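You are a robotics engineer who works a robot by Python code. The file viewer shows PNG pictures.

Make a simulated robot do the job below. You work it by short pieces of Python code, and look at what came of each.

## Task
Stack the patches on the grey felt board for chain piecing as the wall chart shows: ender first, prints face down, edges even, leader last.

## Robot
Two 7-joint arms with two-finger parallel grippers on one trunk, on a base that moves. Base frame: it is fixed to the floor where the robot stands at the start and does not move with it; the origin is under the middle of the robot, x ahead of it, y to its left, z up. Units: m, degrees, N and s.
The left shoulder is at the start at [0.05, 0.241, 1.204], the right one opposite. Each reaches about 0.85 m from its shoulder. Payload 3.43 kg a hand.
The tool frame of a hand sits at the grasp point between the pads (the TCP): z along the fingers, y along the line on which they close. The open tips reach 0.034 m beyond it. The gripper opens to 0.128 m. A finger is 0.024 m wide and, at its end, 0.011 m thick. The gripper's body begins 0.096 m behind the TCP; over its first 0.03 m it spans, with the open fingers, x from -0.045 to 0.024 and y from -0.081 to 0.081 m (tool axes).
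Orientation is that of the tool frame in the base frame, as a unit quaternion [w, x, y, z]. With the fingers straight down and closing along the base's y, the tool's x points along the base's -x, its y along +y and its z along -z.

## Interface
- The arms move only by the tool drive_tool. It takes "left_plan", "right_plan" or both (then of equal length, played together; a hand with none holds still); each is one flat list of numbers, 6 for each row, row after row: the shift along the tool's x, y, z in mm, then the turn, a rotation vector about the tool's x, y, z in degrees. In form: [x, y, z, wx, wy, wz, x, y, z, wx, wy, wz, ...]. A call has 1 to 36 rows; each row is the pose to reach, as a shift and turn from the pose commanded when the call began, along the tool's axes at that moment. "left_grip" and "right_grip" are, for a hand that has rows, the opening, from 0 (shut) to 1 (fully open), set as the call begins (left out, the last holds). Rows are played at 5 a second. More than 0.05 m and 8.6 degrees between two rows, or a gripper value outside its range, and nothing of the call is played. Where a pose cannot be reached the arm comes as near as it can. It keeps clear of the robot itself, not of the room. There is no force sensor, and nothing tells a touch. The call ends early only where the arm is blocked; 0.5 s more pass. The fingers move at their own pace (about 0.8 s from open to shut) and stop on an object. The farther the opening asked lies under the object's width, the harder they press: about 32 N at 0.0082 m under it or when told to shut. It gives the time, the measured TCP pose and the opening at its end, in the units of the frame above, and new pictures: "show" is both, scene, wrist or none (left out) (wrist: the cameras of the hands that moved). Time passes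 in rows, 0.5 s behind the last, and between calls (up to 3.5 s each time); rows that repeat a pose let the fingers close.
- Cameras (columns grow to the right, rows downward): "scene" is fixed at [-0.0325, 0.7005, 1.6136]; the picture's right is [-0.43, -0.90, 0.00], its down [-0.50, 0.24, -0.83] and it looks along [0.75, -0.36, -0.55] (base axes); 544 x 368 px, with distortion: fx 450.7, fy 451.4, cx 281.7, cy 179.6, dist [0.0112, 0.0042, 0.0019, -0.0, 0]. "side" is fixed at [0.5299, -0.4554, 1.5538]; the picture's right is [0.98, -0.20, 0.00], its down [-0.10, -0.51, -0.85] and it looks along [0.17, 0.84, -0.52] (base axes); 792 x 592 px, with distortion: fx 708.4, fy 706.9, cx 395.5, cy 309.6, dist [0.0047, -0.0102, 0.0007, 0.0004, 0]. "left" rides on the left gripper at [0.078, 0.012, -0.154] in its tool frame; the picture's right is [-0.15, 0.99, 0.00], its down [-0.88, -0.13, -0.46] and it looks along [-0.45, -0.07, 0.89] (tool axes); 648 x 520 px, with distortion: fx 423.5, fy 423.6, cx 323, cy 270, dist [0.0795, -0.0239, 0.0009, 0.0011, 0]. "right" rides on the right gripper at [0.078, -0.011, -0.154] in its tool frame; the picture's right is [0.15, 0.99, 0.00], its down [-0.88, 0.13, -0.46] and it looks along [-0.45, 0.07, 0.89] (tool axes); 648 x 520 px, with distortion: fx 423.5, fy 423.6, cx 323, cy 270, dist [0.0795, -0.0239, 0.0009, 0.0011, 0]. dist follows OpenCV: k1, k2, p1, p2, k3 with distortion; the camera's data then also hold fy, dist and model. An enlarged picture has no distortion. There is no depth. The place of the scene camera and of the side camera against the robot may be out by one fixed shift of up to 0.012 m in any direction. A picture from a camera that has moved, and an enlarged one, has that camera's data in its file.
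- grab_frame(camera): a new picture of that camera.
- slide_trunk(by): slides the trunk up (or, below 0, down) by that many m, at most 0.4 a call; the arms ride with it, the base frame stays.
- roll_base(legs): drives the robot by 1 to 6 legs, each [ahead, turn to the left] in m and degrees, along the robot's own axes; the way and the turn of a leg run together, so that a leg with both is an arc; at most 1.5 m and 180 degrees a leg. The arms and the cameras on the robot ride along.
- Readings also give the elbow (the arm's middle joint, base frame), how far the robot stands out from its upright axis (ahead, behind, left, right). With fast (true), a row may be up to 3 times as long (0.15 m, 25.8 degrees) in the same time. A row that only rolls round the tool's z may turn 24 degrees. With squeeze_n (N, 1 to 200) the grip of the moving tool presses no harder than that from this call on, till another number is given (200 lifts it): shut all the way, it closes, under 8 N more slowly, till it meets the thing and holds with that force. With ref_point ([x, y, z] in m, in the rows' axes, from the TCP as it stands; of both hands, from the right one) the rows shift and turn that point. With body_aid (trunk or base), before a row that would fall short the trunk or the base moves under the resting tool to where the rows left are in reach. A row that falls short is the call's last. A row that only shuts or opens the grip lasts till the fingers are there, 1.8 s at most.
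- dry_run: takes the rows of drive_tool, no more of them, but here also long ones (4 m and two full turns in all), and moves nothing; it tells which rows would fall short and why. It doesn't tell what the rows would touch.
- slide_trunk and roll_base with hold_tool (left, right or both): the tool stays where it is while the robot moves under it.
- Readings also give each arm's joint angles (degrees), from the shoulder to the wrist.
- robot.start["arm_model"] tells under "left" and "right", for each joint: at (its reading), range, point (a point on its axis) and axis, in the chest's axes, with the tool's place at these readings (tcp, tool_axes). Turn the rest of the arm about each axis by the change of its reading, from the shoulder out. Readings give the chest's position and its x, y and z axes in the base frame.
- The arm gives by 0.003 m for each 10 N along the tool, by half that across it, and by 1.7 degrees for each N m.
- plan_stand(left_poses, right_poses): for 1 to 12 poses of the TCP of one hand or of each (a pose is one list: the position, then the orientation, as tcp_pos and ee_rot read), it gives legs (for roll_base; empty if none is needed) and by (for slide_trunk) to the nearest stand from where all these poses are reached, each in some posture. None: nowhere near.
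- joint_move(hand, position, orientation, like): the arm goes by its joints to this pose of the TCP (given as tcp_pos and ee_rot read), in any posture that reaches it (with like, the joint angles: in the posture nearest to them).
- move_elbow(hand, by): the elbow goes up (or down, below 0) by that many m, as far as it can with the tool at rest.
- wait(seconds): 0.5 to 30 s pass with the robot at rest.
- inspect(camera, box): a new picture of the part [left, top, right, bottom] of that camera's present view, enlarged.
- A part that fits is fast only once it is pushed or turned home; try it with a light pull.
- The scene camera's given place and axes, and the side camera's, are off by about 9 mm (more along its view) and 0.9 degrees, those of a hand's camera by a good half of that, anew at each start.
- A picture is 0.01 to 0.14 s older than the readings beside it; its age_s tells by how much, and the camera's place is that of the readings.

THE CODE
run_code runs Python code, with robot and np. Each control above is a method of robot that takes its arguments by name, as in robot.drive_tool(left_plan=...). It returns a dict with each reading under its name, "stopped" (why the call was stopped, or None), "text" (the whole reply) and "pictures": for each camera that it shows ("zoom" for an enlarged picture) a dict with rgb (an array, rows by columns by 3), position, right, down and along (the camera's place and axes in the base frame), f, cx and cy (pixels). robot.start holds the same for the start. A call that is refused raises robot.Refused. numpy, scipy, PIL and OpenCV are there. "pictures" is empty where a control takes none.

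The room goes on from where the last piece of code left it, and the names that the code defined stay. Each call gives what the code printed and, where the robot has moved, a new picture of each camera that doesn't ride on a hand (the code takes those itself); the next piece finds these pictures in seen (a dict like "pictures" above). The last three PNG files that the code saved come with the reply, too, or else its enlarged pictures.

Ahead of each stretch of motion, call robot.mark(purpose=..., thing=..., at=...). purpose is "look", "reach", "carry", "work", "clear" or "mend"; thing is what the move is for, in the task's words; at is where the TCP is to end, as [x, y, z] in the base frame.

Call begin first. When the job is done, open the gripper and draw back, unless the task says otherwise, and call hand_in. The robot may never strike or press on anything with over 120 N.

Request:
begin()

```text
The code runs in /workdir/runs/start0.
t: 0.0
left_tcp_pos: [0.2391, 0.2865, 1.2809]
left_ee_rot: [0.0, 0.0, 1.0, -0.001]
left_opening: 0.1282
left_joint angles: [9.7, 128.9, 38.1, 113.6, -31.7, 107.9, -135.6]
left_elbow: [0.0326, 0.4748, 1.4093]
right_tcp_pos: [0.3684, 0.0565, 1.1869]
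right_ee_rot: [0.0, 0.001, 1.0, 0.0]
right_opening: 0.128
right_joint angles: [115.1, 1.5, -78.4, 81.7, 113.8, -104.6, 85.9]
right_elbow: [0.3294, -0.2313, 1.3353]
trunk travel left (down, up): [-0.375, 0.026]
robot x, y, heading: [-0.0019, -0.0007, 0.2]
stands out: [0.413, 0.28, 0.549, 0.295]
chest position: [0.0002, 0.0, 1.2044]
chest axes: [[1.0, 0.0, 0.0], [0.0, 1.0, 0.0], [0.0, 0.0, 1.0]]
at 0 s; pictures: scene, side
```

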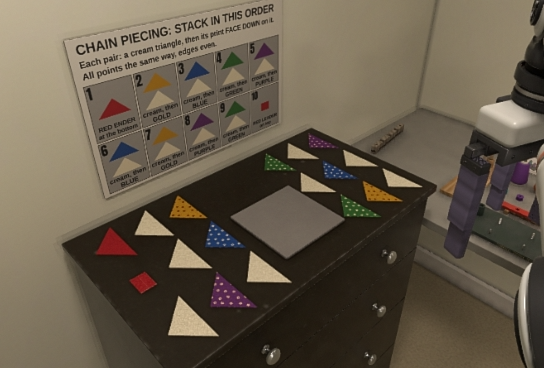

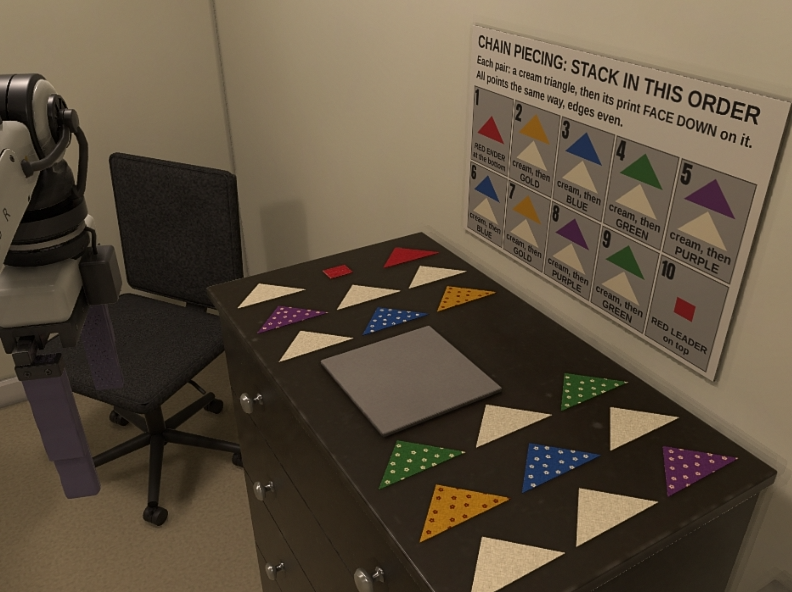

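```python
import numpy as np, cv2, json
from PIL import Image
def save(p,name):
    Image.fromarray(np.asarray(p['rgb']).astype(np.uint8)).save(name)
print(robot.start.keys())
print({k:(v if k!='rgb' else v.shape) for k,v in robot.start['pictures']['side'].items()})
print({k:(v if k!='rgb' else v.shape) for k,v in robot.start['pictures']['scene'].items()})
print(json.dumps(robot.start['arm_model'],default=str))
r=robot.inspect(camera='side',box=[450,10,792,390]); save(r['pictures']['zoom'],'a.png')
print({k:(v if k!='rgb' else v.shape) for k,v in r['pictures']['zoom'].items()})
r=robot.inspect(camera='side',box=[200,220,520,440]); save(r['pictures']['zoom'],'b.png')
r=robot.inspect(camera='side',box=[360,350,780,592]); save(r['pictures']['zoom'],'c.png')
```

```text
dict_keys(['stopped', 'text', 't', 'left_tcp_pos', 'left_ee_rot', 'left_opening', 'left_joint angles', 'left_elbow', 'right_tcp_pos', 'right_ee_rot', 'right_opening', 'right_joint angles', 'right_elbow', 'trunk travel left (down, up)', 'robot x, y, heading', 'stands out', 'chest position', 'chest axes', 'pictures', 'arm_model'])
{'position': array([ 0.5299, -0.4554,  1.5538]), 'right': array([ 0.9802, -0.198 ,  0.    ]), 'down': array([-0.1027, -0.5085, -0.8549]), 'along': array([ 0.1693,  0.838 , -0.5188]), 'f': 708.4, 'cx': 395.5, 'cy': 309.6, 'fy': 706.9, 'dist': array([ 0.0047, -0.0102,  0.0007,  0.0004,  0.    ]), 'model': 'radial', 'age_s': 0.101, 'rgb': (592, 792, 3)}
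{'position': array([-0.0325,  0.7005,  1.6136]), 'right': array([-0.4324, -0.9017,  0.    ]), 'down': array([-0.4963,  0.238 , -0.8349]), 'along': array([ 0.7528, -0.361 , -0.5504]), 'f': 450.7, 'cx': 281.7, 'cy': 179.6, 'fy': 451.4, 'dist': array([ 0.0112,  0.0042,  0.0019, -0.    ,  0.    ]), 'model': 'radial', 'age_s': 0.113, 'rgb': (368, 544, 3)}
{"left": {"at": [9.7, 128.87, 38.08, 113.55, -31.71, 107.93, -135.56], "range": [[-66.0, 170.0], [-23.0, 147.0], [-147.0, 147.0], [2.0, 144.0], [-164.0, 164.0], [-115.0, 115.0], [-172.0, 172.0]], "point": [[0.05, 0.1768, 0.0], [0.05, 0.2412, 0.0], [0.0402, 0.3136, 0.0575], [0.0311, 0.4748, 0.2039], [0.1, 0.422, 0.2496], [0.2386, 0.2862, 0.3125], [0.2386, 0.2862, 0.2575]], "axis": [[0.0, -1.0, 0.0], [0.9857, 0.0, 0.1684], [0.1057, -0.7786, -0.6186], [0.7111, 0.494, -0.5003], [-0.6794, 0.6659, -0.3082], [0.7, 0.7141, -0.0003], [-0.0001, 0.0005, 1.0]], "slides": [false, false, false, false, false, false, false], "tcp": [0.2386, 0.2861, 0.0765], "tool_axes": [[-1.0, -0.0003, -0.0001], [-0.0003, 1.0, -0.0005], [0.0001, -0.0005, -1.0]]}, "right": {"at": [115.06, 1.46, -78.36, 81.66, 113.82, -104.64, 85.91], "range": [[-66.0, 170.0], [-23.0, 147.0], [-147.0, 147.0], [2.0, 144.0], [-164.0, 164.0], [-115.0, 115.0], [-172.0, 172.0]], "point": [[0.05, -0.1767, 0.0], [0.05, -0.2411, 0.0], [0.1342, -0.2435, 0.0394], [0.3295, -0.2294, 0.1351], [0.3542, -0.1401, 0.1672], [0.3683, 0.0567, 0.2188], [0.3683, 0.0567, 0.1638]], "axis": [[0.0, -1.0, 0.0], [0.4235, 0.0, -0.9059], [0.9056, -0.0254, 0.4234], [-0.4194, -0.2017, 0.8851], [0.0692, 0.9651, 0.2527], [0.9974, -0.0715, 0.0001], [0.0001, 0.0, -1.0]], "slides": [false, false, false, false, false, false, false], "tcp": [0.3684, 0.0567, -0.0172], "tool_axes": [[-1.0, 0.0001, -0.0001], [0.0001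, 1.0, 0.0], [0.0001, 0.0, -1.0]]}}
{'position': array([ 0.5299, -0.4554,  1.5538]), 'right': array([ 0.9802, -0.198 ,  0.    ]), 'down': array([-0.1027, -0.5085, -0.8549]), 'along': array([ 0.1693,  0.838 , -0.5188]), 'f': 1092.2, 'cx': 142.8, 'cy': 463.3, 'age_s': 0.101, 'rgb': (588, 792, 3)}
at 0 s; pictures: a.png, b.png, c.png
```

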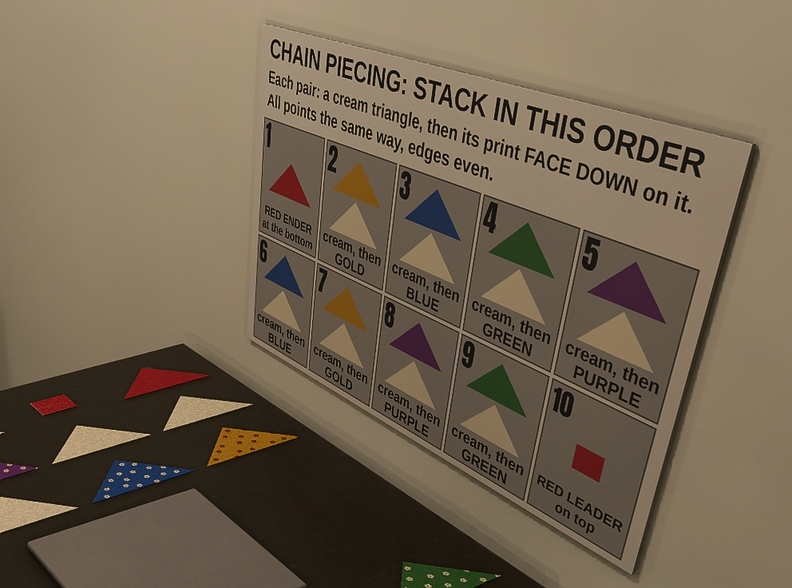

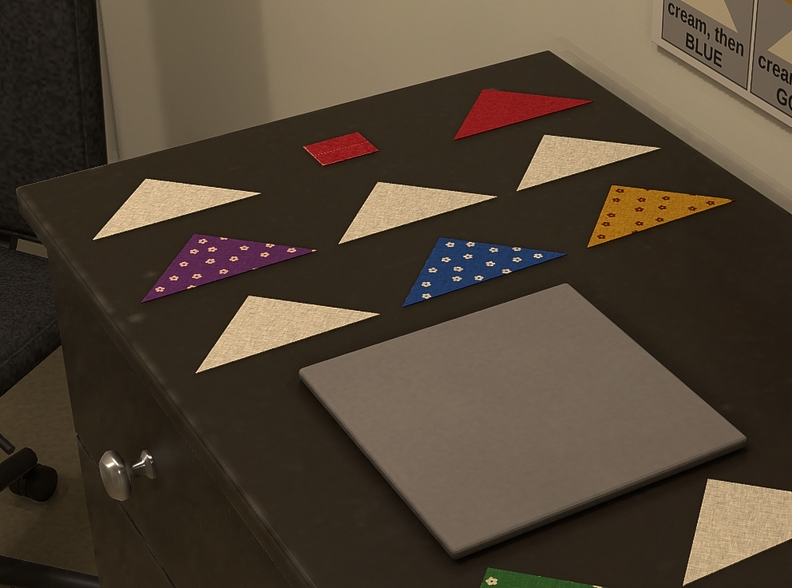

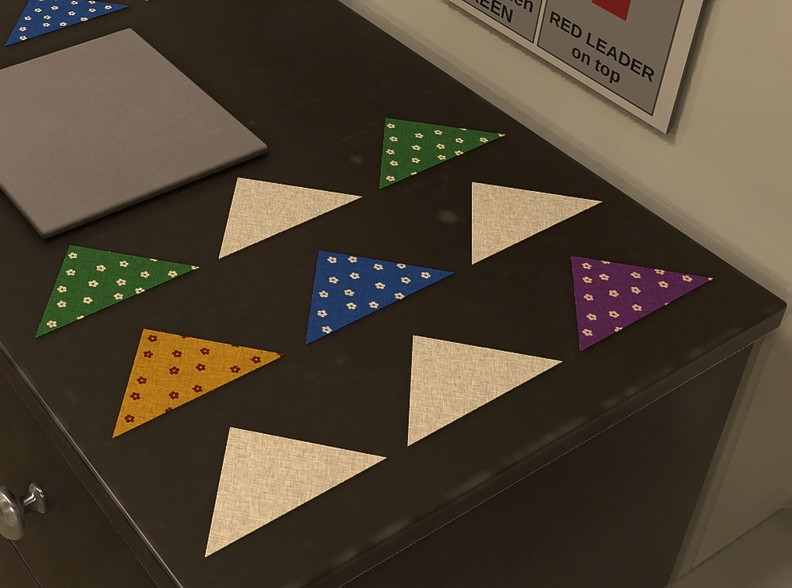

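```python
r=robot.grab_frame(camera='left'); save(r['pictures']['left'],'a.png'); print({k:(v if k!='rgb' else v.shape) for k,v in r['pictures']['left'].items()})
r=robot.grab_frame(camera='right'); save(r['pictures']['right'],'b.png'); print({k:(v if k!='rgb' else v.shape) for k,v in r['pictures']['right'].items()})
r=robot.inspect(camera='scene',box=[50,110,450,368]); save(r['pictures']['zoom'],'c.png')
print(r['text'])
```

```text
{'position': array([0.161 , 0.2969, 1.4333]), 'right': array([ 1.465e-01,  9.892e-01, -6.000e-04]), 'down': array([ 0.8807, -0.1302,  0.4554]), 'along': array([ 0.4503, -0.0672, -0.8904]), 'f': 423.5, 'cx': 323.0, 'cy': 270.0, 'fy': 423.6, 'dist': array([ 0.0795, -0.0239,  0.0009,  0.0011,  0.    ]), 'model': 'radial', 'age_s': 0.038, 'rgb': (520, 648, 3)}
{'position': array([0.2913, 0.0452, 1.3397]), 'right': array([-1.480e-01,  9.889e-01,  7.000e-04]), 'down': array([0.8805, 0.1314, 0.4555]), 'along': array([ 0.4504,  0.0679, -0.8903]), 'f': 423.5, 'cx': 323.0, 'cy': 270.0, 'fy': 423.6, 'dist': array([ 0.0795, -0.0239,  0.0009,  0.0011,  0.    ]), 'model': 'radial', 'age_s': 0.035, 'rgb': (520, 648, 3)}
1.36 times; it has an f, cx and cy of its own
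at 0 s; pictures: a.png, b.png, c.png
```

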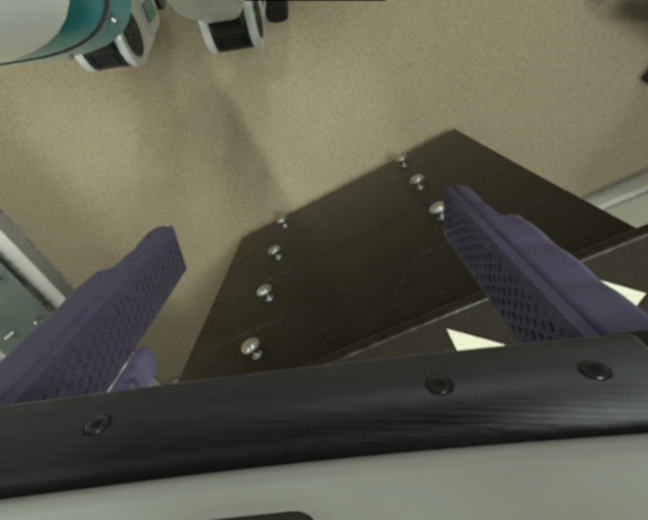

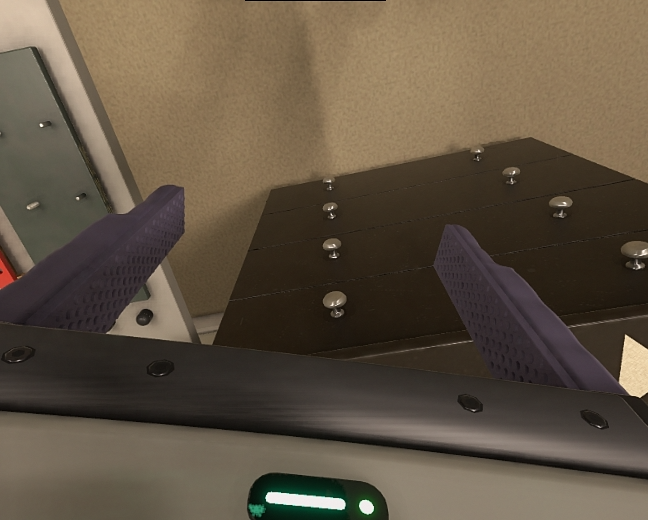

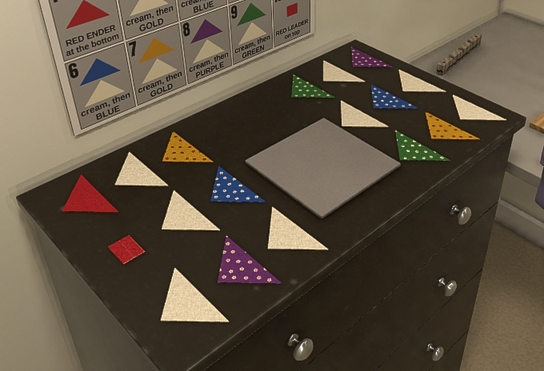

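```python
def ray(p,u,v):
    x=(u-p['cx'])/p['f']; y=(v-p['cy'])/p.get('fy',p['f'])
    if 'dist' in p:
        K=np.array([[p['f'],0,p['cx']],[0,p.get('fy',p['f']),p['cy']],[0,0,1]])
        x,y=cv2.undistortPoints(np.array([[[u,v]]],float),K,np.array(p['dist'],float))[0,0]
    d=np.array(p['along'])+x*np.array(p['right'])+y*np.array(p['down'])
    return np.array(p['position'],float),d/np.linalg.norm(d)
def onz(p,u,v,z):
    o,d=ray(p,u,v); return o+d*(z-o[2])/d[2]
def proj(p,X):
    X=np.atleast_2d(X)-np.array(p['position'])
    c=np.stack([X@p['right'],X@p['down'],X@p['along']],1)
    K=np.array([[p['f'],0,p['cx']],[0,p.get('fy',p['f']),p['cy']],[0,0,1]])
    uv,_=cv2.projectPoints(c,np.zeros(3),np.zeros(3),K,np.array(p.get('dist',np.zeros(5)),float))
    return uv[:,0]
def tri(rays):
    A=np.zeros((3,3));b=np.zeros(3)
    for o,d in rays:
        M=np.eye(3)-np.outer(d,d);A+=M;b+=M@o
    X=np.linalg.solve(A,b)
    return X,[np.linalg.norm(np.cross(X-o,d)) for o,d in rays]
S=robot.start['pictures']['side']; C=robot.start['pictures']['scene']
pairs={'b1':((430,326),(289,185)),'b2':((321,360),(289,259)),'b3':((386,434),(344,222)),'b4':((502,386),(231,216)),}
pairs={'bFL':((429,326),(231,216)),'bNL':((321,361),(289,257)),'bNR':((385,433),(344,219)),'bFR':((502,386),(289,185)),
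'dNL':((206,286),(188,373)),'dFL':((422,233),(62,243)),'dFR':((776,472),(311,129)),'redtip':((398,246),(110,227))}
for k,(a,b) in pairs.items():
    print(k,*tri([ray(S,*a),ray(C,*b)]))
r=robot.inspect(camera='side',box=[310,310,510,450]); save(r['pictures']['zoom'],'a.png')
r=robot.inspect(camera='side',box=[370,420,520,550]); save(r['pictures']['zoom'],'b.png')
r=robot.inspect(camera='side',box=[310,235,450,300]); save(r['pictures']['zoom'],'c.png')
```

```text
bFL [0.7670525  0.44660996 0.9615288 ] [np.float64(0.002839340141337765), np.float64(0.0028393401413377324)]
bNL [0.59012508 0.38486211 0.96001463] [np.float64(0.00021316482683205262), np.float64(0.00021316482683214096)]
bNR [0.65072167 0.21269089 0.95967062] [np.float64(0.0010229095033224603), np.float64(0.001022909503322232)]
bFR [0.82363317 0.26936496 0.96553399] [np.float64(0.0003255391410624362), np.float64(0.00032553914106254447)]
dNL [0.42200136 0.64751634 0.95903575] [np.float64(0.0009952487523056217), np.float64(0.000995248752305689)]
dFL [0.84272736 0.80720245 0.95238555] [np.float64(0.006688078637464936), np.float64(0.006688078637465007)]
dFR [1.09053559 0.05835327 0.9566004 ] [np.float64(0.00031531287564913663), np.float64(0.00031531287564905906)]
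redtip [0.77837554 0.70148889 0.99271626] [np.float64(0.019540940132436076), np.float64(0.01954094013243611)]
at 0 s; pictures: a.png, b.png, c.png
```

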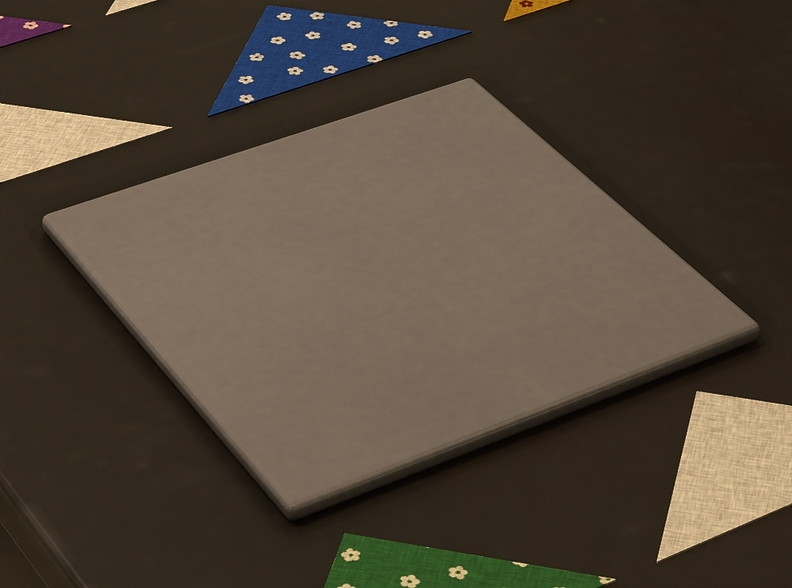

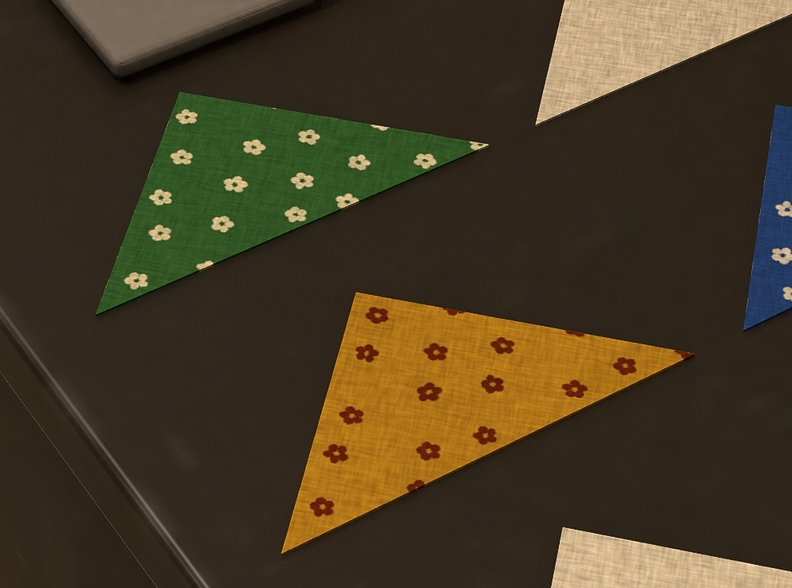

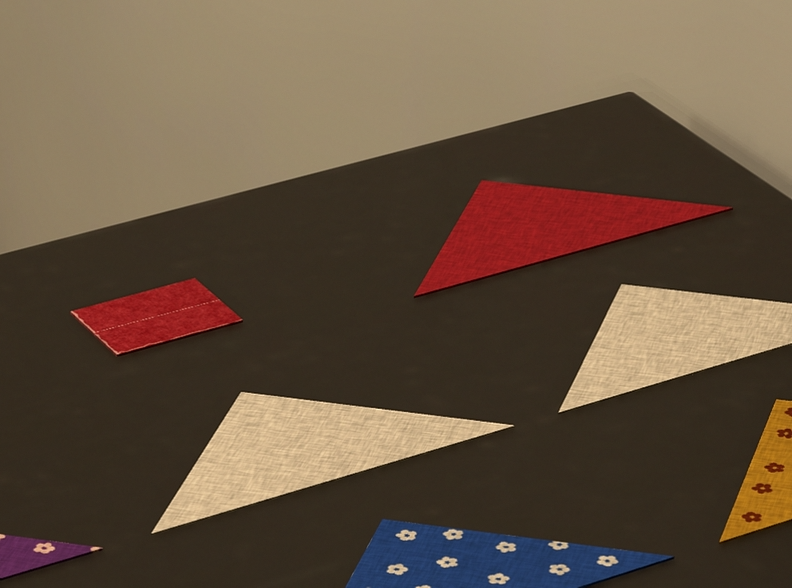

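```python
from scipy.optimize import least_squares
side_c={'red':(408,257),'lead':(338,271),'c1':(432,275),'c2':(365,294),'c3':(268,292),'goldL':(460,296),'blueL':(390,319),'purpL':(288,316),'c4':(310,342),
'greenF':(585,387),'c5':(503,420),'greenN':(413,459),'c6':(633,424),'blueR':(550,463),'goldR':(453,507),'purpR':(690,464),'c7':(603,510),'c8':(507,562)}
def zoom(cam,box):
    return robot.inspect(camera=cam,box=[int(b) for b in box])['pictures']['zoom']
def fitpoly(cnt,n):
    cnt=cnt.reshape(-1,2).astype(np.float32)
    if n==3:
        _,t=cv2.minEnclosingTriangle(cnt.reshape(-1,1,2)); t=t.reshape(3,2)
    else:
        h=cv2.convexHull(cnt)
        for e in np.linspace(1,40,80):
            t=cv2.approxPolyDP(h,e,True).reshape(-1,2)
            if len(t)<=n: break
    for it in range(3):
        L=[]
        for i in range(n):
            a,b=t[i],t[(i+1)%n]; l=np.linalg.norm(b-a); e=(b-a)/l; nn=np.array([-e[1],e[0]])
            s=(cnt-a)@e; d=(cnt-a)@nn
            q=cnt[(s>0.1*l)&(s<0.9*l)&(abs(d)<max(3,(6 if it==0 else 3)))]
            vx,vy,x0,y0=cv2.fitLine(q,cv2.DIST_HUBER,0,0.01,0.01).ravel()
            L.append(np.cross([x0,y0,1],[x0+vx,y0+vy,1]))
        t=np.array([(lambda h:h[:2]/h[2])(np.cross(L[i-1],L[i])) for i in range(n)])
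    return t
def segment(p,X,n):
    im=p['rgb'].astype(np.float32); im=cv2.GaussianBlur(im,(0,0),1.0)
    u,v=proj(p,X)[0]; u=int(u);v=int(v)
    bg=np.median(im[im.max(2)<70].reshape(-1,3),0)
    d=np.linalg.norm(im-bg,axis=2)
    fg=np.percentile(d[max(v-15,0):v+15,max(u-15,0):u+15],35)
    m=(d>0.5*fg).astype(np.uint8)
    m=cv2.morphologyEx(m,cv2.MORPH_CLOSE,np.ones((3,3)))
    cs,_=cv2.findContours(m,cv2.RETR_EXTERNAL,cv2.CHAIN_APPROX_NONE)
    cs=[c for c in cs if cv2.pointPolygonTest(c,(u,v),False)>=0]
    return fitpoly(cs[0],n)
Z0=0.955
obs={}
for k,c in side_c.items():
    X=onz(S,*c,Z0); n=4 if k=='lead' else 3
    obs[k]={}
    for cam,P in (('side',S),('scene',C)):
        pts=proj(P,X+np.array([[a,b,0] for a in(-.075,.075) for b in(-.06,.06)]))
        H,W=P['rgb'].shape[:2]
        box=[max(0,pts[:,0].min()),max(0,pts[:,1].min()),min(W,pts[:,0].max()),min(H,pts[:,1].max())]
        p=zoom(cam,box)
        try:
            t=segment(p,X,n)
        except Exception as e:
            print(k,cam,'fail',e); continue
        rs=[ray(p,*q) for q in t]; W_=np.array([onz(p,*q,Z0) for q in t])
        obs[k][cam]=(rs,W_)
raw3={}
for k in obs:
    if len(obs[k])<2: continue
    rs,A=obs[k]['side']; rc,B=obs[k]['scene']
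    out=[]
    for i in range(len(A)):
        j=np.argmin(np.linalg.norm(B-A[i],axis=1))
        X,e=tri([rs[i],rc[j]]); out.append((X,e[0],rs[i],rc[j]))
    raw3[k]=out
    P=np.array([o[0] for o in out])
    print(k,P.round(4).tolist(),[round(o[1]*1e3,1) for o in out],np.linalg.norm(P-np.roll(P,1,0),axis=1).round(4))
Image.new('RGB',(8,8)).save('a.png')
```

```text
red [[0.736, 0.6676, 0.9536], [0.8529, 0.7067, 0.9553], [0.7745, 0.7461, 0.9544]] [np.float64(4.5), np.float64(4.7), np.float64(4.9)] [0.0874 0.1233 0.0878]
lead [[0.6798, 0.6632, 0.9533], [0.6382, 0.649, 0.9518], [0.6268, 0.6813, 0.9522], [0.6692, 0.6957, 0.9528]] [np.float64(3.8), np.float64(3.6), np.float64(3.8), np.float64(4.1)] [0.0342 0.0439 0.0342 0.0447]
c1 [[0.803, 0.6608, 0.9549], [0.7647, 0.5823, 0.9545], [0.8802, 0.6217, 0.9563]] [np.float64(4.3), np.float64(3.5), np.float64(4.4)] [0.0866 0.0874 0.122 ]
c2 [[0.6722, 0.6164, 0.953], [0.6338, 0.5377, 0.9526], [0.7498, 0.5773, 0.9544]] [np.float64(3.5), np.float64(2.4), np.float64(3.5)] [0.0869 0.0876 0.1226]
c3 [[0.5901, 0.6181, 0.9519], [0.5122, 0.6575, 0.9503], [0.4738, 0.579, 0.9498]] [np.float64(3.3), np.float64(3.2), np.float64(2.3)] [0.1228 0.0873 0.0875]
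goldL [[0.9086, 0.5366, 0.9569], [0.8315, 0.5756, 0.9555], [0.7932, 0.4971, 0.9552]] [np.float64(3.7), np.float64(3.7), np.float64(2.9)] [0.122  0.0864 0.0873]
blueL [[0.7797, 0.4919, 0.9544], [0.7007, 0.5312, 0.9536], [0.6621, 0.4523, 0.9529]] [np.float64(2.5), np.float64(2.8), np.float64(2.4)] [0.1241 0.0882 0.0878]
purpL [[0.541, 0.572, 0.951], [0.5022, 0.493, 0.9502], [0.6204, 0.5327, 0.9515]] [np.float64(2.6), np.float64(2.3), np.float64(2.1)] [0.0885 0.088  0.1247]
c4 [[0.5311, 0.4078, 0.9514], [0.6473, 0.4475, 0.9532], [0.5696, 0.4865, 0.9517]] [np.float64(0.9), np.float64(2.0), np.float64(1.9)] [0.0876 0.1228 0.087 ]
greenF [[0.9256, 0.2923, 0.9581], [0.8872, 0.2137, 0.9575], [1.0037, 0.2535, 0.9589]] [np.float64(1.8), np.float64(1.1), np.float64(1.5)] [0.0872 0.0875 0.1231]
c5 [[0.7953, 0.2476, 0.9563], [0.7568, 0.1692, 0.9562], [0.8724, 0.2089, 0.9577]] [np.float64(0.7), np.float64(0.2), np.float64(0.8)] [0.0863 0.0873 0.1223]
greenN [[0.6646, 0.2026, 0.9548], [0.6259, 0.124, 0.954], [0.7432, 0.1636, 0.9555]] [np.float64(0.2), np.float64(0.8), np.float64(0.7)] [0.0877 0.0876 0.1238]
c6 [[0.9535, 0.2076, 0.959], [0.9147, 0.129, 0.959], [1.0303, 0.1692, 0.9603]] [np.float64(1.2), np.float64(0.1), np.float64(1.1)] [0.0859 0.0877 0.1224]
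blueR [[0.8233, 0.1628, 0.9572], [0.7847, 0.0844, 0.9571], [0.9005, 0.1244, 0.9587]] [np.float64(0.1), np.float64(1.0), np.float64(0.2)] [0.0862 0.0874 0.1225]
goldR [[0.6541, 0.0397, 0.9553], [0.7704, 0.0794, 0.9569], [0.6928, 0.1181, 0.9556]] [np.float64(1.9), np.float64(1.2), np.float64(1.0)] [0.0874 0.1229 0.0867]
purpR [[0.9813, 0.1231, 0.96], [0.943, 0.0451, 0.96], [1.058, 0.0849, 0.9613]] [np.float64(0.6), np.float64(0.2), np.float64(0.6)] [0.0856 0.0869 0.1217]
c7 [[0.8127, 0.0, 0.9582], [0.9283, 0.04, 0.9597], [0.8513, 0.0782, 0.9582]] [np.float64(1.6), np.float64(0.5), np.float64(0.6)] [0.0872 0.1222 0.0859]
c8 [[0.6827, -0.0445, 0.9564], [0.7982, -0.0049, 0.958], [0.721, 0.0335, 0.9565]] [np.float64(2.5), np.float64(1.6), np.float64(1.7)] [0.0869 0.1221 0.0862]
at 0 s; pictures: a.png
```

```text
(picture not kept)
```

```python
p=zoom('side',[410,475,520,550]); save(p,'a.png'); print(p['f'])
p=zoom('side',[10,400,140,510]); save(p,'b.png'); print(p['f'])
p=zoom('scene',[420,170,510,270]); save(p,'c.png'); print(p['f'])
L0=robot.grab_frame(camera='left')['pictures']['left']
for uv in [(110,68),(235,52),(277,20),(60,55),(130,20)]:
    print(uv,[onz(L0,*uv,z).round(3) for z in (0.05,0.15,0.3)])
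```

```text
5104.2
3778.2
1677.9
(110, 68) [array([ 0.124, -0.319,  0.05 ]), array([ 0.126, -0.275,  0.15 ]), array([ 0.13 , -0.208,  0.3  ])]
(235, 52) [array([0.131, 0.046, 0.05 ]), array([0.133, 0.064, 0.15 ]), array([0.137, 0.091, 0.3  ])]
(277, 20) [array([0.073, 0.18 , 0.05 ]), array([0.079, 0.188, 0.15 ]), array([0.089, 0.201, 0.3  ])]
(60, 55) [array([ 0.075, -0.444,  0.05 ]), array([ 0.081, -0.391,  0.15 ]), array([ 0.091, -0.31 ,  0.3  ])]
(130, 20) [array([ 0.019, -0.22 ,  0.05 ]), array([ 0.029, -0.182,  0.15 ]), array([ 0.045, -0.126,  0.3  ])]
at 0 s; pictures: a.png, b.png, c.png
```

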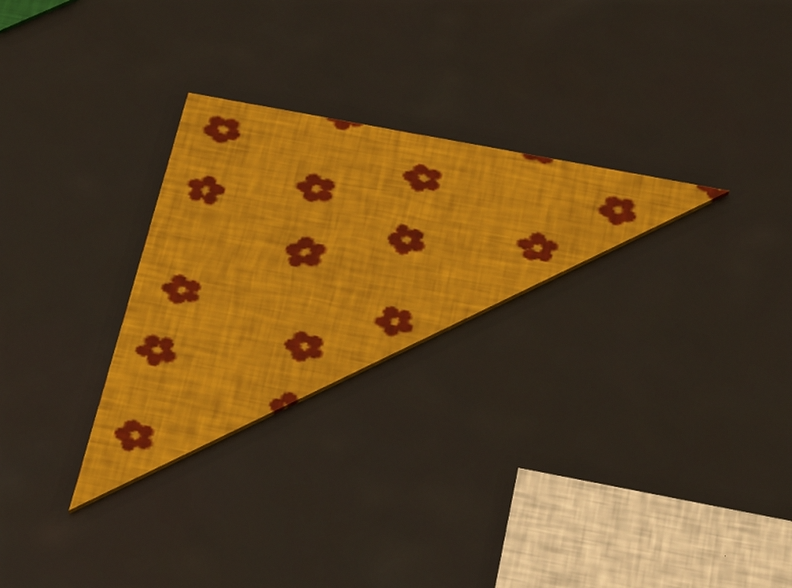

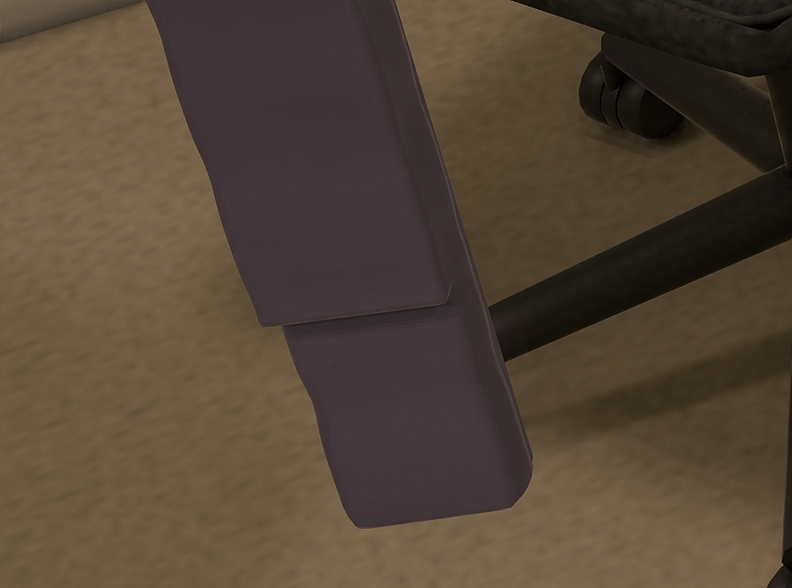

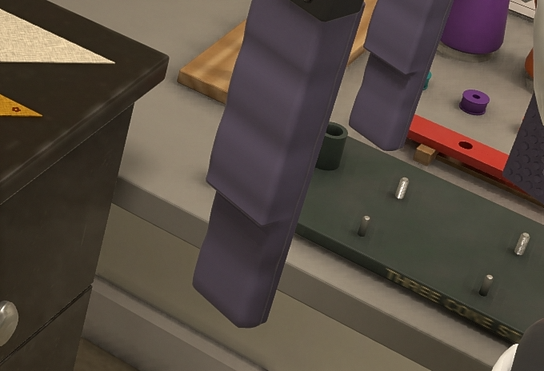

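```python
from scipy.spatial.transform import Rotation as Rot
keys=[k for k in raw3]
RS=np.array([o[2][1] for k in keys for o in raw3[k]]); RC=np.array([o[3][1] for k in keys for o in raw3[k]])
def ba(x):
    oS=S['position']+x[0:3]; oC=C['position']+x[3:6]
    dS=Rot.from_rotvec(x[6:9]).apply(RS); dC=Rot.from_rotvec(x[9:12]).apply(RC); z=x[12]
    A=oS+dS*((z-oS[2])/dS[:,2])[:,None]; B=oC+dC*((z-oC[2])/dC[:,2])[:,None]
    return A,B
def res(x):
    A,B=ba(x)
    return np.r_[((A-B)[:,:2]/0.0004).ravel(),x[:6]/0.007,x[6:12]/np.radians(0.55)]
sol=least_squares(res,np.r_[np.zeros(12),0.955],loss='soft_l1'); xb=sol.x
print(xb.round(4),np.abs(res(xb)[:-12]).mean()*0.4)
A,B=ba(xb); M=(A+B)/2
PW={};i=0
for k in keys:
    n=len(raw3[k]); PW[k]=M[i:i+n]; i+=n
def tri_pose(P):
    P=np.asarray(P)[:,:2]
    l=[np.linalg.norm(P[(i+1)%3]-P[(i+2)%3]) for i in range(3)]; a=int(np.argmax(l))
    h1,h2=P[(a+1)%3],P[(a+2)%3]; m=(h1+h2)/2; e=(h2-h1)/np.linalg.norm(h2-h1); n=np.array([-e[1],e[0]])
    if n@(P[a]-m)<0: n=-n
    return dict(c=P.mean(0),m=m,apex=P[a],ang=np.degrees(np.arctan2(n[1],n[0])),hyp=max(l),h=n@(P[a]-m))
for k in keys:
    if k!='lead':
        t=tri_pose(PW[k]); print(k,t['c'].round(4),round(t['ang'],1),round(t['hyp'],4),round(t['h'],4))
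def corr(p,cam):
    q=dict(p); i=0 if cam=='side' else 1
    R=Rot.from_rotvec(xb[6+3*i:9+3*i]); q['position']=np.array(p['position'])+xb[3*i:3*i+3]
    for a in('right','down','along'): q[a]=R.apply(np.array(p[a]))
    return q
S2=corr(S,'side');C2=corr(C,'scene'); ZT=xb[12]-0.001
th=np.radians(np.mean([tri_pose(PW[k])['ang'] for k in keys if k!='lead'])-90); print('th',np.degrees(th))
Rd=np.array([[np.cos(th),-np.sin(th),0],[np.sin(th),np.cos(th),0],[0,0,1]])
for k,(a,b) in pairs.items():
    X,e=tri([ray(S2,*a),ray(C2,*b)]); print(k,(Rd.T@X).round(4),round(e[0],4))
for k in keys: print(k,(PW[k].mean(0)@Rd).round(4))
print(robot.plan_stand(left_poses=[[*PW[k].mean(0)[:2],0.99,*Rot.from_matrix(Rd@np.diag([-1,1,-1])).as_quat()[[3,0,1,2]]] for k in ['red','c1','goldL','c3','c4']],
 right_poses=[[*PW[k].mean(0)[:2],0.99,*Rot.from_matrix(Rd@np.diag([-1,1,-1])).as_quat()[[3,0,1,2]]] for k in ['greenF','c6','purpR','c8','greenN']]))
```

```text
[-0.0029  0.0013  0.0012  0.0029 -0.0013 -0.0012  0.0044  0.0042 -0.0019
 -0.0023  0.0086  0.0114  0.9536] 0.30224199001794494
red [0.7829 0.7142] 109.0 0.1242 0.0622
c1 [0.8119 0.63  ] 109.1 0.1232 0.0616
c2 [0.6804 0.5845] 109.1 0.1234 0.0616
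c3 [0.5199 0.6236] 109.0 0.1232 0.0616
goldL [0.841  0.5454] 109.1 0.1231 0.0616
blueL [0.7096 0.4996] 109.1 0.1246 0.0623
purpL [0.5492 0.5386] 109.1 0.1245 0.0623
c4 [0.578  0.4544] 109.1 0.1233 0.0616
greenF [0.9379 0.2635] 109.1 0.1243 0.0619
c5 [0.8064 0.2183] 109.1 0.1233 0.0617
greenN [0.6753 0.1725] 109.0 0.1243 0.0619
c6 [0.9668 0.1791] 109.2 0.1236 0.0617
blueR [0.8354 0.1338] 109.1 0.1236 0.0616
goldR [0.7041 0.0884] 109.1 0.1236 0.0617
purpR [0.9961 0.0948] 109.2 0.1231 0.0615
c7 [0.8645 0.0494] 109.1 0.1235 0.0617
c8 [0.7333 0.004 ] 109.1 0.1231 0.0617
th 19.096455216235682
bFL [0.8703 0.1805 0.9602] 0.0004
bNL [0.682  0.1793 0.9612] 0.0009
bNR [ 0.6845 -0.0025  0.959 ] 0.0008
bFR [ 0.8677 -0.005   0.9626] 0.0014
dNL [0.6067 0.4794 0.9637] 0.0018
dFL [1.0586 0.4962 0.9506] 0.0011
dFR [ 1.0567 -0.2928  0.9482] 0.0008
redtip [0.9634 0.4172 0.9915] 0.0149
red [0.9735 0.4188 0.9536]
lead [0.8344 0.4293 0.9536]
c1 [0.9733 0.3297 0.9536]
c2 [0.8342 0.3297 0.9536]
c3 [0.6953 0.4192 0.9536]
goldL [0.9731 0.2403 0.9536]
blueL [0.8339 0.2399 0.9536]
purpL [0.6951 0.3293 0.9536]
c4 [0.6949 0.2403 0.9536]
greenF [ 0.9725 -0.0579  0.9536]
c5 [ 0.8335 -0.0575  0.9536]
greenN [ 0.6945 -0.0579  0.9536]
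c6 [ 0.9722 -0.147   0.9536]
blueR [ 0.8333 -0.1469  0.9536]
goldR [ 0.6943 -0.1468  0.9536]
purpR [ 0.9723 -0.2363  0.9536]
c7 [ 0.8331 -0.2362  0.9536]
c8 [ 0.6943 -0.2361  0.9536]
{'stopped': None, 'text': 'legs: None\nby: None', 'legs': None, 'by': None, 'pictures': {}}
at 0 s; pictures: scene, side
```

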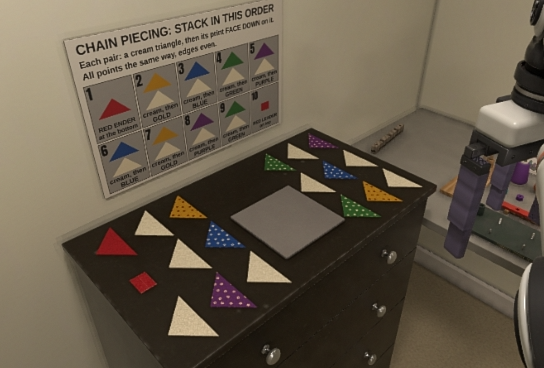

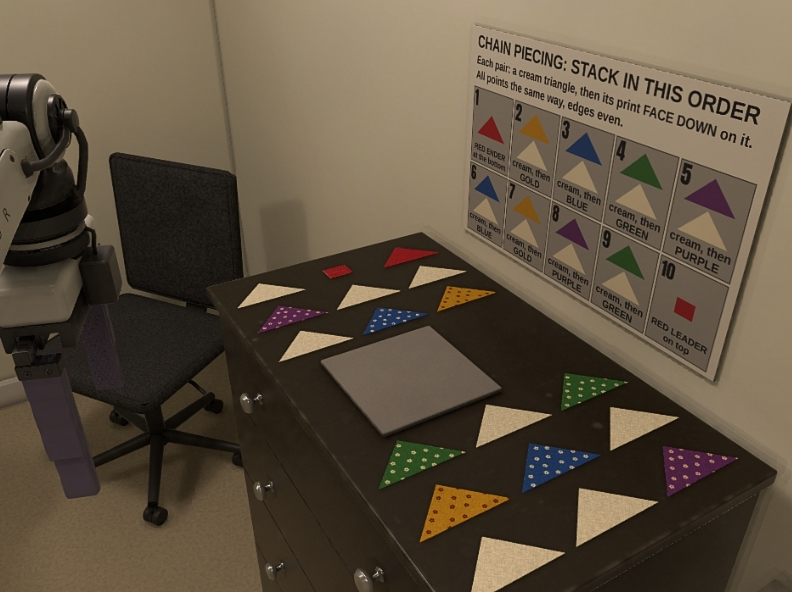

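```python
AM=robot.start['arm_model']
def rodr(a,t):
    K=np.array([[0,-a[2],a[1]],[a[2],0,-a[0]],[-a[1],a[0],0]]); return np.eye(3)+np.sin(t)*K+(1-np.cos(t))*K@K
ARM={}
for h in('left','right'):
    m=AM[h]; ax=np.array(m['axis']); ax/=np.linalg.norm(ax,axis=1)[:,None]
    ARM[h]=dict(at=np.array(m['at']),rg=np.array(m['range']),pt=np.array(m['point']),ax=ax,tcp=np.array(m['tcp']),R=Rot.from_matrix(np.array(m['tool_axes']).T).as_matrix())
def fk(h,q,full=False):
    m=ARM[h]; R=np.eye(3); t=np.zeros(3); P=[];A=[]
    for i in range(7):
        P.append(R@m['pt'][i]+t); A.append(R@m['ax'][i])
        Ri=rodr(m['ax'][i],np.radians(q[i]-m['at'][i])); t=t+R@(m['pt'][i]-Ri@m['pt'][i]); R=R@Ri
    p=R@m['tcp']+t; Rt=R@m['R']
    return (p,Rt,np.array(P),np.array(A)) if full else (p,Rt)
def ik(h,p,R,q0,it=60,center=0.0,marg=2):
    m=ARM[h]; q=np.array(q0,float); lo=m['rg'][:,0]+marg; hi=m['rg'][:,1]-marg
    for k in range(it):
        pp,RR,P,A=fk(h,q,True)
        e=np.r_[p-pp,0.25*Rot.from_matrix(R@RR.T).as_rotvec()]
        J=np.vstack([np.cross(A,pp-P).T,0.25*A.T])
        free=np.ones(7,bool)
        for _ in range(3):
            Jf=J*free; Ji=Jf.T@np.linalg.inv(Jf@Jf.T+1e-4*np.eye(6)); dq=Ji@e
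            if center and k<it-15:
                s=(q-(lo+hi)/2)/((hi-lo)/2); dq+=(np.eye(7)-Ji@Jf)@(-center*s**7*free)
            bad=((q<=lo)&(dq<0))|((q>=hi)&(dq>0))
            if not (bad&free).any(): break
            free&=~bad
        mx=np.abs(dq).max()
        if mx>0.4: dq*=0.4/mx
        q=np.clip(q+np.degrees(dq),lo,hi)
        if np.linalg.norm(e)<1e-4 and (not center or k>=it-15): break
    return q,np.linalg.norm(e)
rng=np.random.default_rng(0)
def iks(h,p,R,n=12):
    out=[]
    for i in range(n):
        rg=ARM[h]['rg']; q0=rng.uniform(rg[:,0],rg[:,1])*0.8
        q,e=ik(h,p,R,q0,center=0.2)
        if e<1e-3 and not any(np.abs(q-o).max()<15 for o in out): out.append(q)
    return out
def Rz(a): return rodr(np.array([0,0,1.]),np.radians(a))
def Rx(a): return rodr(np.array([1.,0,0]),np.radians(a))
def Ry(a): return rodr(np.array([0,1.,0]),np.radians(a))
DOWN=np.diag([-1.,1,-1])
np.set_printoptions(suppress=True,linewidth=160)
for xs in (0.30,0.33,0.36):
  for h,tg in (('left',(0.973,0.43)),('left',(0.695,0.25)),('left',(0.776,0.089)),('right',(0.973,-0.226))):
    for yaw in (0,180):
        p=np.array([tg[0]-xs,tg[1]-0.09,0.987-1.2044])
        print(xs,h,tg,yaw,[q.round().tolist() for q in iks(h,p,Rz(yaw)@DOWN,6)])
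```

```text
0.3 left (0.973, 0.43) 0 []
0.3 left (0.973, 0.43) 180 []
0.3 left (0.695, 0.25) 0 [[96.0, 44.0, -94.0, 117.0, 94.0, -89.0, 73.0], [108.0, 42.0, -108.0, 117.0, -80.0, 79.0, -108.0]]
0.3 left (0.695, 0.25) 180 [[105.0, 43.0, -104.0, 117.0, -82.0, 82.0, 72.0]]
0.3 left (0.776, 0.089) 0 []
0.3 left (0.776, 0.089) 180 [[96.0, 10.0, -95.0, 81.0, -83.0, 87.0, 70.0]]
0.3 right (0.973, -0.226) 0 []
0.3 right (0.973, -0.226) 180 []
0.33 left (0.973, 0.43) 0 [[93.0, 23.0, -93.0, 28.0, 93.0, -91.0, 5.0], [97.0, -3.0, 111.0, 28.0, 69.0, 87.0, 157.0], [85.0, 22.0, -63.0, 28.0, 65.0, -98.0, 3.0], [81.0, 19.0, -42.0, 28.0, 45.0, -102.0, 1.0]]
0.33 left (0.973, 0.43) 180 [[96.0, 23.0, -110.0, 28.0, -72.0, 87.0, 4.0], [89.0, -4.0, 77.0, 28.0, -78.0, -95.0, 157.0], [93.0, -4.0, 95.0, 28.0, -95.0, -90.0, 156.0]]
0.33 left (0.695, 0.25) 0 [[-54.0, 143.0, 53.0, 123.0, 108.0, -65.0, 72.0], [97.0, 45.0, -95.0, 123.0, 95.0, -88.0, 77.0]]
0.33 left (0.695, 0.25) 180 [[109.0, 44.0, -107.0, 123.0, -81.0, 80.0, 76.0], [-53.0, 143.0, 52.0, 123.0, -71.0, 64.0, 72.0]]
0.33 left (0.776, 0.089) 0 [[102.0, 11.0, -102.0, 89.0, -78.0, 81.0, -105.0]]
0.33 left (0.776, 0.089) 180 [[98.0, 12.0, -97.0, 89.0, -82.0, 85.0, 76.0]]
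0.33 right (0.973, -0.226) 0 [[91.0, -8.0, 87.0, 32.0, 92.0, 93.0, 157.0], [86.0, 22.0, -70.0, 31.0, 72.0, -97.0, 8.0], [94.0, -8.0, 98.0, 32.0, -98.0, -90.0, -23.0]]
0.33 right (0.973, -0.226) 180 [[89.0, 22.0, -80.0, 31.0, -98.0, 94.0, 9.0], [92.0, -8.0, 93.0, 31.0, -93.0, -91.0, 157.0], [95.0, -8.0, 103.0, 31.0, 77.0, 88.0, -23.0]]
0.36 left (0.973, 0.43) 0 [[82.0, -12.0, 66.0, 49.0, -70.0, -101.0, -33.0], [95.0, 34.0, -98.0, 49.0, -83.0, 89.0, -165.0]]
0.36 left (0.973, 0.43) 180 [[99.0, -13.0, 108.0, 49.0, 73.0, 84.0, -34.0], [96.0, -14.0, 101.0, 49.0, -101.0, -87.0, 146.0], [93.0, 34.0, -93.0, 49.0, 93.0, -91.0, -165.0], [84.0, -13.0, 69.0, 49.0, -72.0, -100.0, 146.0]]
0.36 left (0.695, 0.25) 0 [[98.0, 47.0, -95.0, 129.0, 95.0, -87.0, 82.0], [99.0, 47.0, -95.0, 129.0, -85.0, 87.0, -98.0]]
0.36 left (0.695, 0.25) 180 [[-52.0, 142.0, 52.0, 129.0, -73.0, 63.0, 77.0], [99.0, 47.0, -95.0, 129.0, 95.0, -87.0, -98.0], [104.0, 46.0, -102.0, 129.0, -83.0, 83.0, 82.0]]
0.36 left (0.776, 0.089) 0 [[104.0, 12.0, -103.0, 96.0, 103.0, -79.0, 81.0], [99.0, 13.0, -97.0, 96.0, -82.0, 84.0, -98.0]]
0.36 left (0.776, 0.089) 180 [[103.0, 12.0, -102.0, 96.0, -78.0, 80.0, 81.0]]
0.36 right (0.973, -0.226) 0 [[81.0, -15.0, 65.0, 51.0, -69.0, -102.0, -32.0], [88.0, -17.0, 81.0, 51.0, -83.0, -95.0, -33.0], [103.0, -15.0, 117.0, 51.0, 65.0, 81.0, 149.0], [93.0, 33.0, -92.0, 51.0, -88.0, 91.0, -162.0], [88.0, 32.0, -80.0, 51.0, 83.0, -96.0, 18.0]]
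0.36 right (0.973, -0.226) 180 [[89.0, -17.0, 83.0, 51.0, 95.0, 94.0, -33.0], [101.0, -15.0, 113.0, 51.0, 69.0, 82.0, -31.0], [93.0, 32.0, -92.0, 51.0, 92.0, -91.0, -162.0]]
at 0 s; pictures: none, as the robot has not moved
```

```python
R0=robot.grab_frame(camera='right')['pictures']['right']
for z in (0.5,0.6,0.7,0.8):
    print(z,[onz(R0,*uv,z)[:2].round(3) for uv in [(48,0),(185,340)]],[onz(C2,*uv,z)[:2].round(3) for uv in [(421,216),(515,262)]],[onz(L0,*uv,z)[:2].round(3) for uv in [(0,225),(65,295)]])
print([ (Rd.T@onz(R0,*uv,0)).round(3) for uv in [(272,188),(530,138)]])
print(Rd.T@tri([ray(R0,335,300),ray(L0,250,347)])[0], Rd.T@tri([ray(R0,335,300),ray(C2,386,254)])[0])
p=zoom('left',[0,0,330,120]); save(p,'a.png')
```

```text
0.5 [array([ 0.295, -0.406]), array([ 0.952, -0.191])] [array([ 1.012, -0.402]), array([ 0.671, -0.533])] [array([ 0.411, -0.483]), array([ 0.608, -0.42 ])]
0.6 [array([ 0.294, -0.352]), array([ 0.873, -0.163])] [array([ 0.918, -0.303]), array([ 0.608, -0.422])] [array([ 0.385, -0.4  ]), array([ 0.56 , -0.343])]
0.7 [array([ 0.294, -0.299]), array([ 0.795, -0.135])] [array([ 0.824, -0.204]), array([ 0.545, -0.311])] [array([ 0.358, -0.316]), array([ 0.512, -0.266])]
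0.8 [array([ 0.293, -0.245]), array([ 0.716, -0.107])] [array([ 0.731, -0.105]), array([ 0.482, -0.2  ])] [array([ 0.331, -0.233]), array([ 0.464, -0.189])]
[array([ 0.642, -0.285,  0.   ]), array([0.64 , 0.515, 0.   ])]
[ 0.58944594 -0.09144827  0.84281205] [ 0.60427735 -0.09299814  0.8345173 ]
at 0 s; pictures: a.png
```

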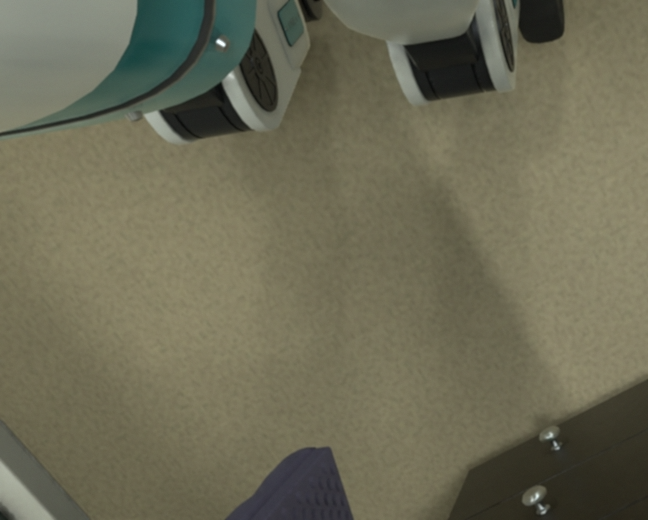

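```python
def simlegs(legs,p0):
    x,y,a=p0
    for s,t in legs:
        for i in range(200):
            am=np.radians(a+t/400); x+=s/200*np.cos(am); y+=s/200*np.sin(am); a+=t/200
    return np.array([x,y,a])
goal=np.r_[(Rd@np.array([0.355,0.09,0]))[:2],np.degrees(th)]
p0=robot.start['robot x, y, heading']
s=least_squares(lambda v:(simlegs([[v[0],v[1]],[v[0],v[2]]],p0)-goal)*[1,1,0.01],[0.19,57,-38]).x
legs=[[float(s[0]),float(s[1])],[float(s[0]),float(s[2])]]; print(legs,goal)
robot.mark(purpose='reach',thing='the patches on the dresser',at=[float(v) for v in Rd@np.array([0.594,0.377,1.281])])
r=robot.roll_base(legs=legs); print(r['text']); last=r
for h,n in(('left','a.png'),('right','b.png')):
    save(robot.grab_frame(camera=h)['pictures'][h],n)
```

```text
[[0.1902446881291207, 56.54557141544245], [0.1902446881291207, -37.649116198989404]] [ 0.3060197   0.20118882 19.09645522]
t: 8.9
left_tcp_pos: [0.4019, 0.5514, 1.2801]
left_ee_rot: [0.001, -0.195, 0.981, 0.0]
left_opening: 0.1282
left_joint angles: [9.7, 128.8, 38.1, 113.6, -31.7, 107.9, -135.5]
left_elbow: [0.1428, 0.6489, 1.407]
right_tcp_pos: [0.61, 0.3891, 1.1855]
right_ee_rot: [0.001, -0.194, 0.981, 0.0]
right_opening: 0.128
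right_joint angles: [115.0, 1.4, -78.3, 81.7, 113.8, -104.7, 85.9]
right_elbow: [0.6823, 0.1096, 1.3385]
trunk travel left (down, up): [-0.375, 0.026]
robot x, y, heading: [0.2908, 0.1942, 22.4]
stands out: [0.413, 0.28, 0.549, 0.295]
chest position: [0.2899, 0.1957, 1.2037]
chest axes: [[0.9244, 0.3814, 0.0], [-0.3814, 0.9244, 0.0], [0.0, 0.0, 1.0]]
stopped in leg 2: the robot was blocked (the scanner: something stands in the base's way); the commanded pose is now the measured one
at 9 s; pictures: scene, side, a.png, b.png
```

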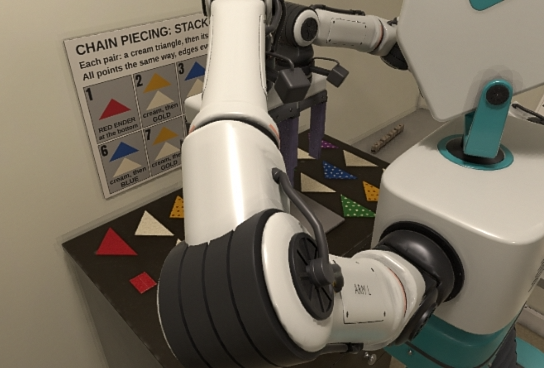

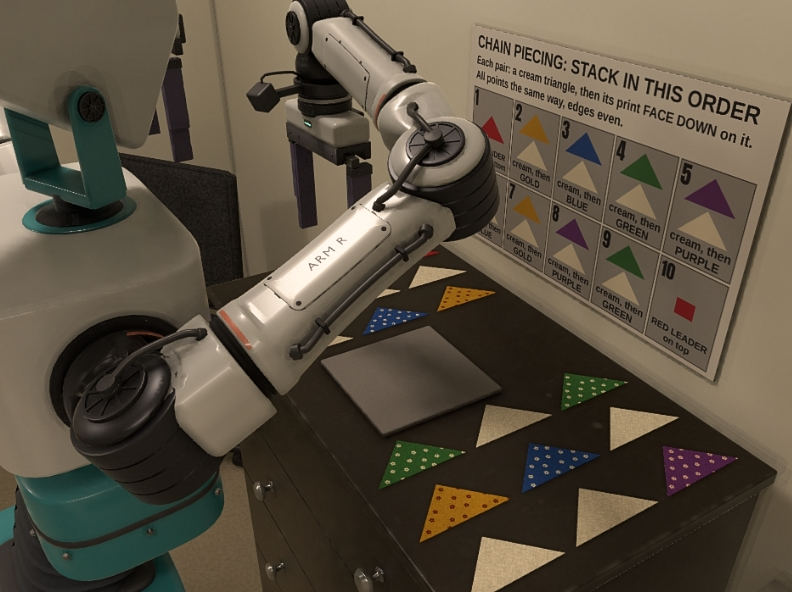

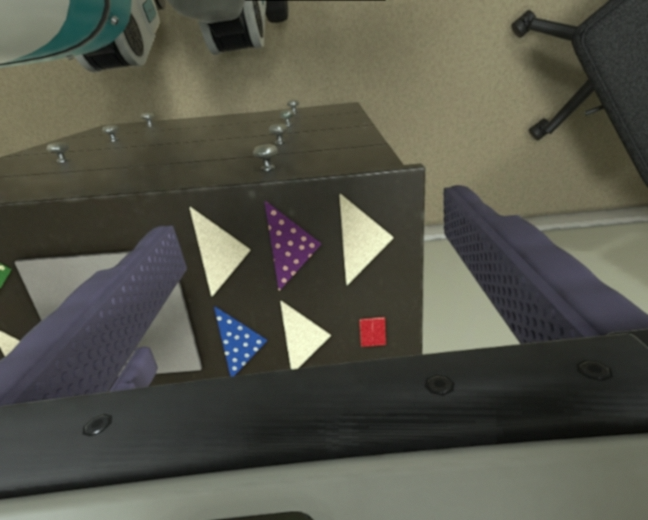

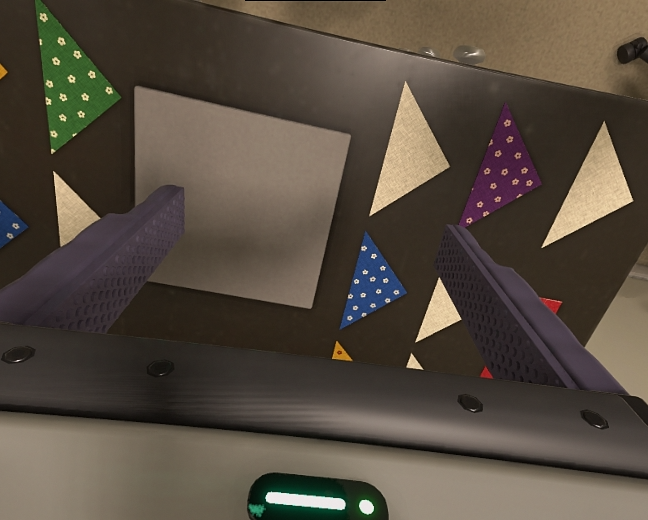

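```python
from scipy.spatial.transform import Slerp
import time, copy
def q2R(q): return Rot.from_quat([q[1],q[2],q[3],q[0]]).as_matrix()
def R2q(R): return [float(v) for v in Rot.from_matrix(R).as_quat()[[3,0,1,2]]]
def meas(h,r=None):
    r=r or last; return np.array(r[h+'_tcp_pos']),q2R(r[h+'_ee_rot'])
views=[]
def snap(h,tag=''):
    p=robot.grab_frame(camera=h)['pictures'][h]; views.append(dict(h=h,p=p,tag=tag,meas=meas(h),q=last[h+'_joint angles'],cmd=copy.deepcopy(globals().get('cmd',{}).get(h)))); return p
snap('left','pre');snap('right','pre')
print(last['left_tcp_pos'],last['left_ee_rot'],last['left_joint angles'])
robot.mark(purpose='reach',thing='red ender',at=[float(v) for v in Rd@np.array([0.577,0.375,1.28])])
last=robot.roll_base(legs=[[0,-3.5]]); print(last['text'])
save(snap('left','stand'),'a.png');save(snap('right','stand'),'b.png')
```

```text
[0.4019, 0.5514, 1.2801] [0.001, -0.195, 0.981, 0.0] [9.7, 128.8, 38.1, 113.6, -31.7, 107.9, -135.5]
t: 9.9
left_tcp_pos: [0.4239, 0.5434, 1.2806]
left_ee_rot: [0.0, -0.165, 0.986, 0.0]
left_opening: 0.1282
left_joint angles: [9.7, 128.9, 38.1, 113.6, -31.7, 108.0, -135.5]
left_elbow: [0.1672, 0.6544, 1.4064]
right_tcp_pos: [0.6203, 0.3696, 1.1863]
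right_ee_rot: [-0.001, -0.164, 0.986, 0.0]
right_opening: 0.128
right_joint angles: [115.0, 1.5, -78.3, 81.7, 113.8, -104.7, 85.9]
right_elbow: [0.6772, 0.0884, 1.34]
trunk travel left (down, up): [-0.375, 0.026]
robot x, y, heading: [0.2937, 0.1945, 18.9]
stands out: [0.413, 0.28, 0.55, 0.295]
chest position: [0.2895, 0.1961, 1.2038]
chest axes: [[0.9459, 0.3245, 0.0002], [-0.3245, 0.9459, -0.0004], [-0.0003, 0.0003, 1.0]]
at 10 s; pictures: scene, side, a.png, b.png
```

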